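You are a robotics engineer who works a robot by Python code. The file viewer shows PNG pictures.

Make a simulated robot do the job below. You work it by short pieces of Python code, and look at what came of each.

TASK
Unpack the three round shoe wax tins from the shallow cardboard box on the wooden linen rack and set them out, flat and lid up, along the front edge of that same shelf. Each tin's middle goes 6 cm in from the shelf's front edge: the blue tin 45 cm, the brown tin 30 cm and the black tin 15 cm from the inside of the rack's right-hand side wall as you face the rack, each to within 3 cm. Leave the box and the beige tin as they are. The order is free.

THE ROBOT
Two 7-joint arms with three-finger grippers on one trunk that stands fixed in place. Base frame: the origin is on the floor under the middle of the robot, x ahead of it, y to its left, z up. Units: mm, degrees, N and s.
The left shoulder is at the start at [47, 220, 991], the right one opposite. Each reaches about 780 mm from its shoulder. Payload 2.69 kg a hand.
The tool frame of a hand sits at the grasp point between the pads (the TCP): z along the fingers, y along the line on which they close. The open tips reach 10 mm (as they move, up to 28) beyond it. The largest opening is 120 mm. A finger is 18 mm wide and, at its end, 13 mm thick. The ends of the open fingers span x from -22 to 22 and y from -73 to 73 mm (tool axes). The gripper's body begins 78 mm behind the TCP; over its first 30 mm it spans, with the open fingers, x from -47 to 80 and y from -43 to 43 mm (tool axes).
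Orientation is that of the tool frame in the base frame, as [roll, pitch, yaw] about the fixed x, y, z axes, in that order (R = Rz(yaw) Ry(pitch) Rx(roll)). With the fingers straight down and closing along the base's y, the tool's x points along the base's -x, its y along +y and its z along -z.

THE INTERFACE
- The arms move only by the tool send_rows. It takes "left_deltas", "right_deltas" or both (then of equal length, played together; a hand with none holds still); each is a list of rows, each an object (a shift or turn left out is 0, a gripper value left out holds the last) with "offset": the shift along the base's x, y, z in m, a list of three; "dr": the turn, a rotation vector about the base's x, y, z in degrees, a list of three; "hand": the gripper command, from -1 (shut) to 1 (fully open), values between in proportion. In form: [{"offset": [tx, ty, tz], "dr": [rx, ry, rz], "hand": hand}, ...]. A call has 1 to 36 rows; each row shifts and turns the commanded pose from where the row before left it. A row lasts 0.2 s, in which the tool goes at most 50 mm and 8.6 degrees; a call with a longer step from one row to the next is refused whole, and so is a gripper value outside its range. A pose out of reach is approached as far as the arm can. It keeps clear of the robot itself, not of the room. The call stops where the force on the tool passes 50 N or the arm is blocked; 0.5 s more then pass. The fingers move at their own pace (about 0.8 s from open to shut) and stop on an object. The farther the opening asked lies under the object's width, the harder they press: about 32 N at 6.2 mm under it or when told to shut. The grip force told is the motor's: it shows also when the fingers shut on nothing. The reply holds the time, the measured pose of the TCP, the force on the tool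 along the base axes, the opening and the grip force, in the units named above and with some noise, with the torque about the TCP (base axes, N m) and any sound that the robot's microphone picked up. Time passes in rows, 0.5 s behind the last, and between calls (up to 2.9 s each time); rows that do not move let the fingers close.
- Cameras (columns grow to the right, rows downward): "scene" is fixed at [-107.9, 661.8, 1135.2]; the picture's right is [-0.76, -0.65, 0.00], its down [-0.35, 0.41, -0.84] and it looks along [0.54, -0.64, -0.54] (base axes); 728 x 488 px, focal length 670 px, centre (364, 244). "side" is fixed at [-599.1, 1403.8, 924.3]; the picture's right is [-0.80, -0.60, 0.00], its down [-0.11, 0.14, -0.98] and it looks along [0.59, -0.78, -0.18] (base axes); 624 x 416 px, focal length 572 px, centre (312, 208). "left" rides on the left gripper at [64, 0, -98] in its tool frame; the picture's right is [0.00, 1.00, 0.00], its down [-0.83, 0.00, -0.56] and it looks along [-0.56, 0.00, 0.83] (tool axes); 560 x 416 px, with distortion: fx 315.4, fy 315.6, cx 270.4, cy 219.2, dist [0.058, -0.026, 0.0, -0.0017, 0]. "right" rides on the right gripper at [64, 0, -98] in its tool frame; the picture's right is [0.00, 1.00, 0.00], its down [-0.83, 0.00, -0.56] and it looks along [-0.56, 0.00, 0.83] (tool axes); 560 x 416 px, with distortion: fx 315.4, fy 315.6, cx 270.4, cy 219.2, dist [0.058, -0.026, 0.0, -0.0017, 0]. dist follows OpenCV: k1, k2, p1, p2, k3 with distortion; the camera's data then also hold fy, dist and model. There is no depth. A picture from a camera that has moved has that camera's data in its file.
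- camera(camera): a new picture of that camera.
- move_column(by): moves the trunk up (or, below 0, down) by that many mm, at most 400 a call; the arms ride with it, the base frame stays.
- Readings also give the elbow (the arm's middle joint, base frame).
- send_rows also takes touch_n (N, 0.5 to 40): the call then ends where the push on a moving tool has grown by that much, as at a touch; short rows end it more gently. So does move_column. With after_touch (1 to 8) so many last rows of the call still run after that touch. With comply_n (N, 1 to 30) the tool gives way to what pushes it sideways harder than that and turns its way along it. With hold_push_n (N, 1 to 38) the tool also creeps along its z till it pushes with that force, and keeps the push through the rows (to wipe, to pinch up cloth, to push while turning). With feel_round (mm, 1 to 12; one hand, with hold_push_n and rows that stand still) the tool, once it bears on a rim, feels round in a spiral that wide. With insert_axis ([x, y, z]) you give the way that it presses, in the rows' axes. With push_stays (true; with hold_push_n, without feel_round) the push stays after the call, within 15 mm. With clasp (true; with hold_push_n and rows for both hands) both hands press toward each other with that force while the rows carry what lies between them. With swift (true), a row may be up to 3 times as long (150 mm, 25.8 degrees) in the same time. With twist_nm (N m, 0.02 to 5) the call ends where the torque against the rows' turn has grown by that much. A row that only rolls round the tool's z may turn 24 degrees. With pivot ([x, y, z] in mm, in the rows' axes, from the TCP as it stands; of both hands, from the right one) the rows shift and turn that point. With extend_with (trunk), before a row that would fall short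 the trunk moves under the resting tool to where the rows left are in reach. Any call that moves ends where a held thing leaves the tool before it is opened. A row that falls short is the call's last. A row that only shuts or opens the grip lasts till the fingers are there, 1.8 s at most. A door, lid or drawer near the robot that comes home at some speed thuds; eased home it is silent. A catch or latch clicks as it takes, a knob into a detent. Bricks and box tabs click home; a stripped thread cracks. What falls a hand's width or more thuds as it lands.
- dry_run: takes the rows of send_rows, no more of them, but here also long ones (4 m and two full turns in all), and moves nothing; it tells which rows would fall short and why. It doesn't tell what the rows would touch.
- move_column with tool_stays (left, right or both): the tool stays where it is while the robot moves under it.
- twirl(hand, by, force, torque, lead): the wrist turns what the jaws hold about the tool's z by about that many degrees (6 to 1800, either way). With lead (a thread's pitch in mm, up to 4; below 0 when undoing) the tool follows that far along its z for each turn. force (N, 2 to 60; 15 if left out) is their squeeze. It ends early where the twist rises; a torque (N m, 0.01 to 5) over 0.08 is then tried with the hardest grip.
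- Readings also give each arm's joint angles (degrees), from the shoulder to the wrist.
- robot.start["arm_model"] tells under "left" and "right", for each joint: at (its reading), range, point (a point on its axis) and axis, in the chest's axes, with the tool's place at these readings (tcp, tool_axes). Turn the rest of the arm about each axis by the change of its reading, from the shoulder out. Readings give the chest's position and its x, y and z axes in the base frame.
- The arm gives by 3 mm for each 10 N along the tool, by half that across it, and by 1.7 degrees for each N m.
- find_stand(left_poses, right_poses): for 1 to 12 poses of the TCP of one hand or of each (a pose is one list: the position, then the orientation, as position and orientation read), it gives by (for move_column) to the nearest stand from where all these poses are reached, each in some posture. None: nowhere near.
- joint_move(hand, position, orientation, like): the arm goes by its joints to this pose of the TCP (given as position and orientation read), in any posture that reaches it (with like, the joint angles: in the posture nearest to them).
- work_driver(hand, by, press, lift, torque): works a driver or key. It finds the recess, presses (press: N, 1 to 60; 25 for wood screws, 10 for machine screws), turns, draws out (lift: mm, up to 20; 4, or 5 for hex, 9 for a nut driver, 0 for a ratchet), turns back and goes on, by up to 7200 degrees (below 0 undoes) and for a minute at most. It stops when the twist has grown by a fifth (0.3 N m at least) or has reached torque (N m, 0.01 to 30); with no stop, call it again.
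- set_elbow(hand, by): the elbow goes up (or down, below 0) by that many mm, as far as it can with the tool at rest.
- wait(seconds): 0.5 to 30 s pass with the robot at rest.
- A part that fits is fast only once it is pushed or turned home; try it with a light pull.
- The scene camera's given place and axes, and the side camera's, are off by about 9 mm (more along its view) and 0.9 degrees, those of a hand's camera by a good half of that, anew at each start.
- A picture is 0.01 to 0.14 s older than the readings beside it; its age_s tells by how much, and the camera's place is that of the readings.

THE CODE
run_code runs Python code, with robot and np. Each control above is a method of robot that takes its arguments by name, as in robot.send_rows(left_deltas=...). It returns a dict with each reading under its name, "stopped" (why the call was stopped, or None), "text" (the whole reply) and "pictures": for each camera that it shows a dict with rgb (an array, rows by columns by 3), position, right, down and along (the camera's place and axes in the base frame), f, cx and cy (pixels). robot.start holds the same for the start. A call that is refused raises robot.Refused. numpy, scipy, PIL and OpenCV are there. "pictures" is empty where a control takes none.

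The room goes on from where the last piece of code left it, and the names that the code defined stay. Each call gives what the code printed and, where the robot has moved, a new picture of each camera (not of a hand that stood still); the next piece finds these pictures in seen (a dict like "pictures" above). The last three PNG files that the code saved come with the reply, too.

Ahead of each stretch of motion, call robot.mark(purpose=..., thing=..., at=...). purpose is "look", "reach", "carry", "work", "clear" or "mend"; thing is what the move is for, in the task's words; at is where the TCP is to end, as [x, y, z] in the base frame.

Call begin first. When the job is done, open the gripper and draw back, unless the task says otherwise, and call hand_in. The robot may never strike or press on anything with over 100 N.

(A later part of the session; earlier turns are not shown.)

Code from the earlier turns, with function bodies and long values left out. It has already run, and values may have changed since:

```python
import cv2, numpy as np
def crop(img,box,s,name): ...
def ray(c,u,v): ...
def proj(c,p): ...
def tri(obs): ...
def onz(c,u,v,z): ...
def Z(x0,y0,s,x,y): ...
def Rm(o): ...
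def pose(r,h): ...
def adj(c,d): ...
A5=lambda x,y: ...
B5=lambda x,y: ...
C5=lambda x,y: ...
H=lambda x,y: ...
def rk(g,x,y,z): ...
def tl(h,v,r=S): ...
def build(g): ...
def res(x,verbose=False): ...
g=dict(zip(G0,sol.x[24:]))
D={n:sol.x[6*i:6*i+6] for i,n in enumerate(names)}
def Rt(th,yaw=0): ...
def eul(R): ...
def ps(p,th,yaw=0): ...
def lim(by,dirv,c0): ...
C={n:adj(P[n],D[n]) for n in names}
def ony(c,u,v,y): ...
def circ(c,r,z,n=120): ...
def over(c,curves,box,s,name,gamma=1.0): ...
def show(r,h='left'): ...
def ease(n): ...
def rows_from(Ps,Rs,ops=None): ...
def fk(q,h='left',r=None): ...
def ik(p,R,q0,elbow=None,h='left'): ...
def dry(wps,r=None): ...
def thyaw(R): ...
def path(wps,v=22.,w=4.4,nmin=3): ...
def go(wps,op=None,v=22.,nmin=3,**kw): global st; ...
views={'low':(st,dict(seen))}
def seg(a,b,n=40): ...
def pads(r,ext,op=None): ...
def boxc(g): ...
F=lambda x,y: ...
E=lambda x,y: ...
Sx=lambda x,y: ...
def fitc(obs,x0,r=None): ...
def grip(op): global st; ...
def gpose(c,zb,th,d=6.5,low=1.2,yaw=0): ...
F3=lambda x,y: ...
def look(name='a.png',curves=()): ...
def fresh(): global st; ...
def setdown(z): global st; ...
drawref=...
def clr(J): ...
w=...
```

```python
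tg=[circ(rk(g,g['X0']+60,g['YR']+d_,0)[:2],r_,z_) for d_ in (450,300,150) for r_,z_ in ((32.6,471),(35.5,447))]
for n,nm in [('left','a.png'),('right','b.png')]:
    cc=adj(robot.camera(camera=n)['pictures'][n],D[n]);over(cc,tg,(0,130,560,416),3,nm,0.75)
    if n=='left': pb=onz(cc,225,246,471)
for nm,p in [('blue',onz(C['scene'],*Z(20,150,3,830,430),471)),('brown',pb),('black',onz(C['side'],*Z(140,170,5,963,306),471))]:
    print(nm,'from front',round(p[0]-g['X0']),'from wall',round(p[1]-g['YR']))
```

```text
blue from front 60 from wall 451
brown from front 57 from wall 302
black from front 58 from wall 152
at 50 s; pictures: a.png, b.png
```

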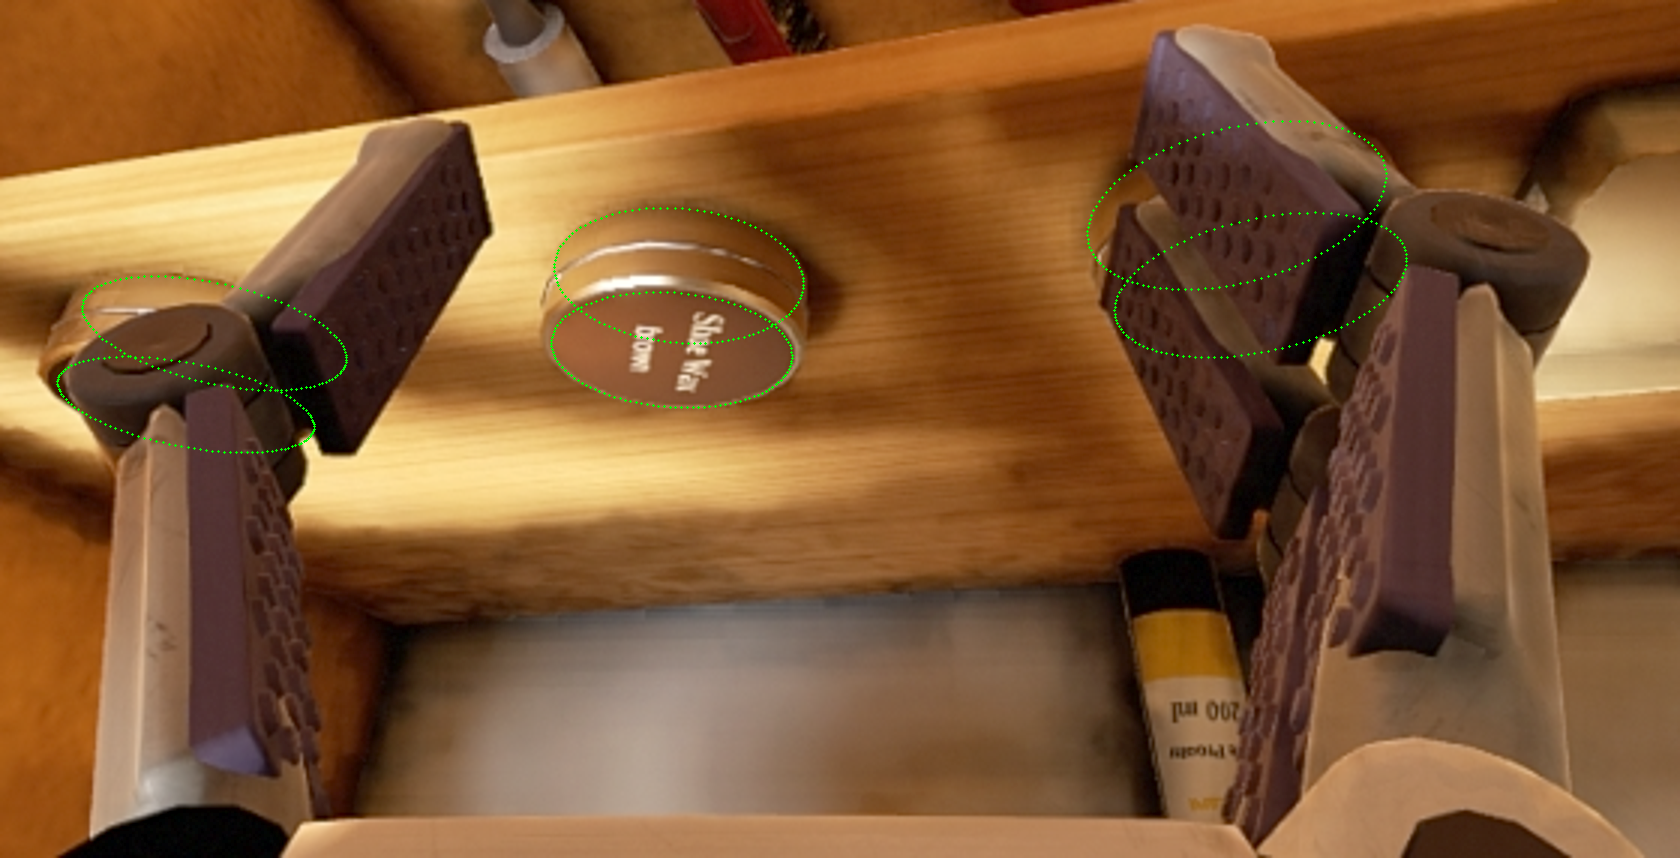

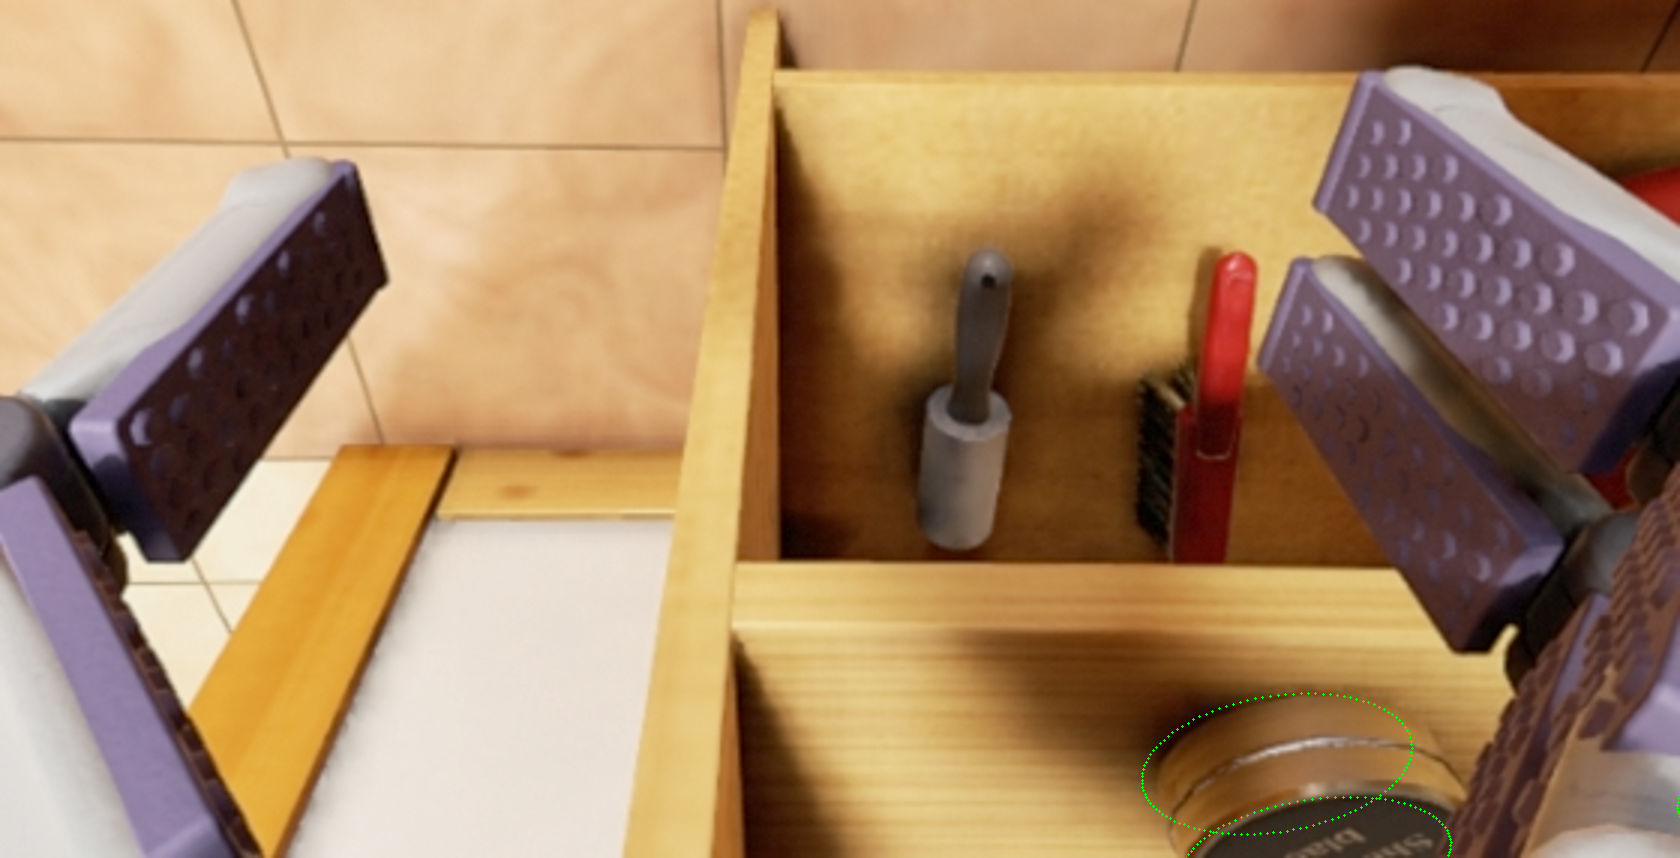

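Request:
hand_in()

```text
Handed in.
```

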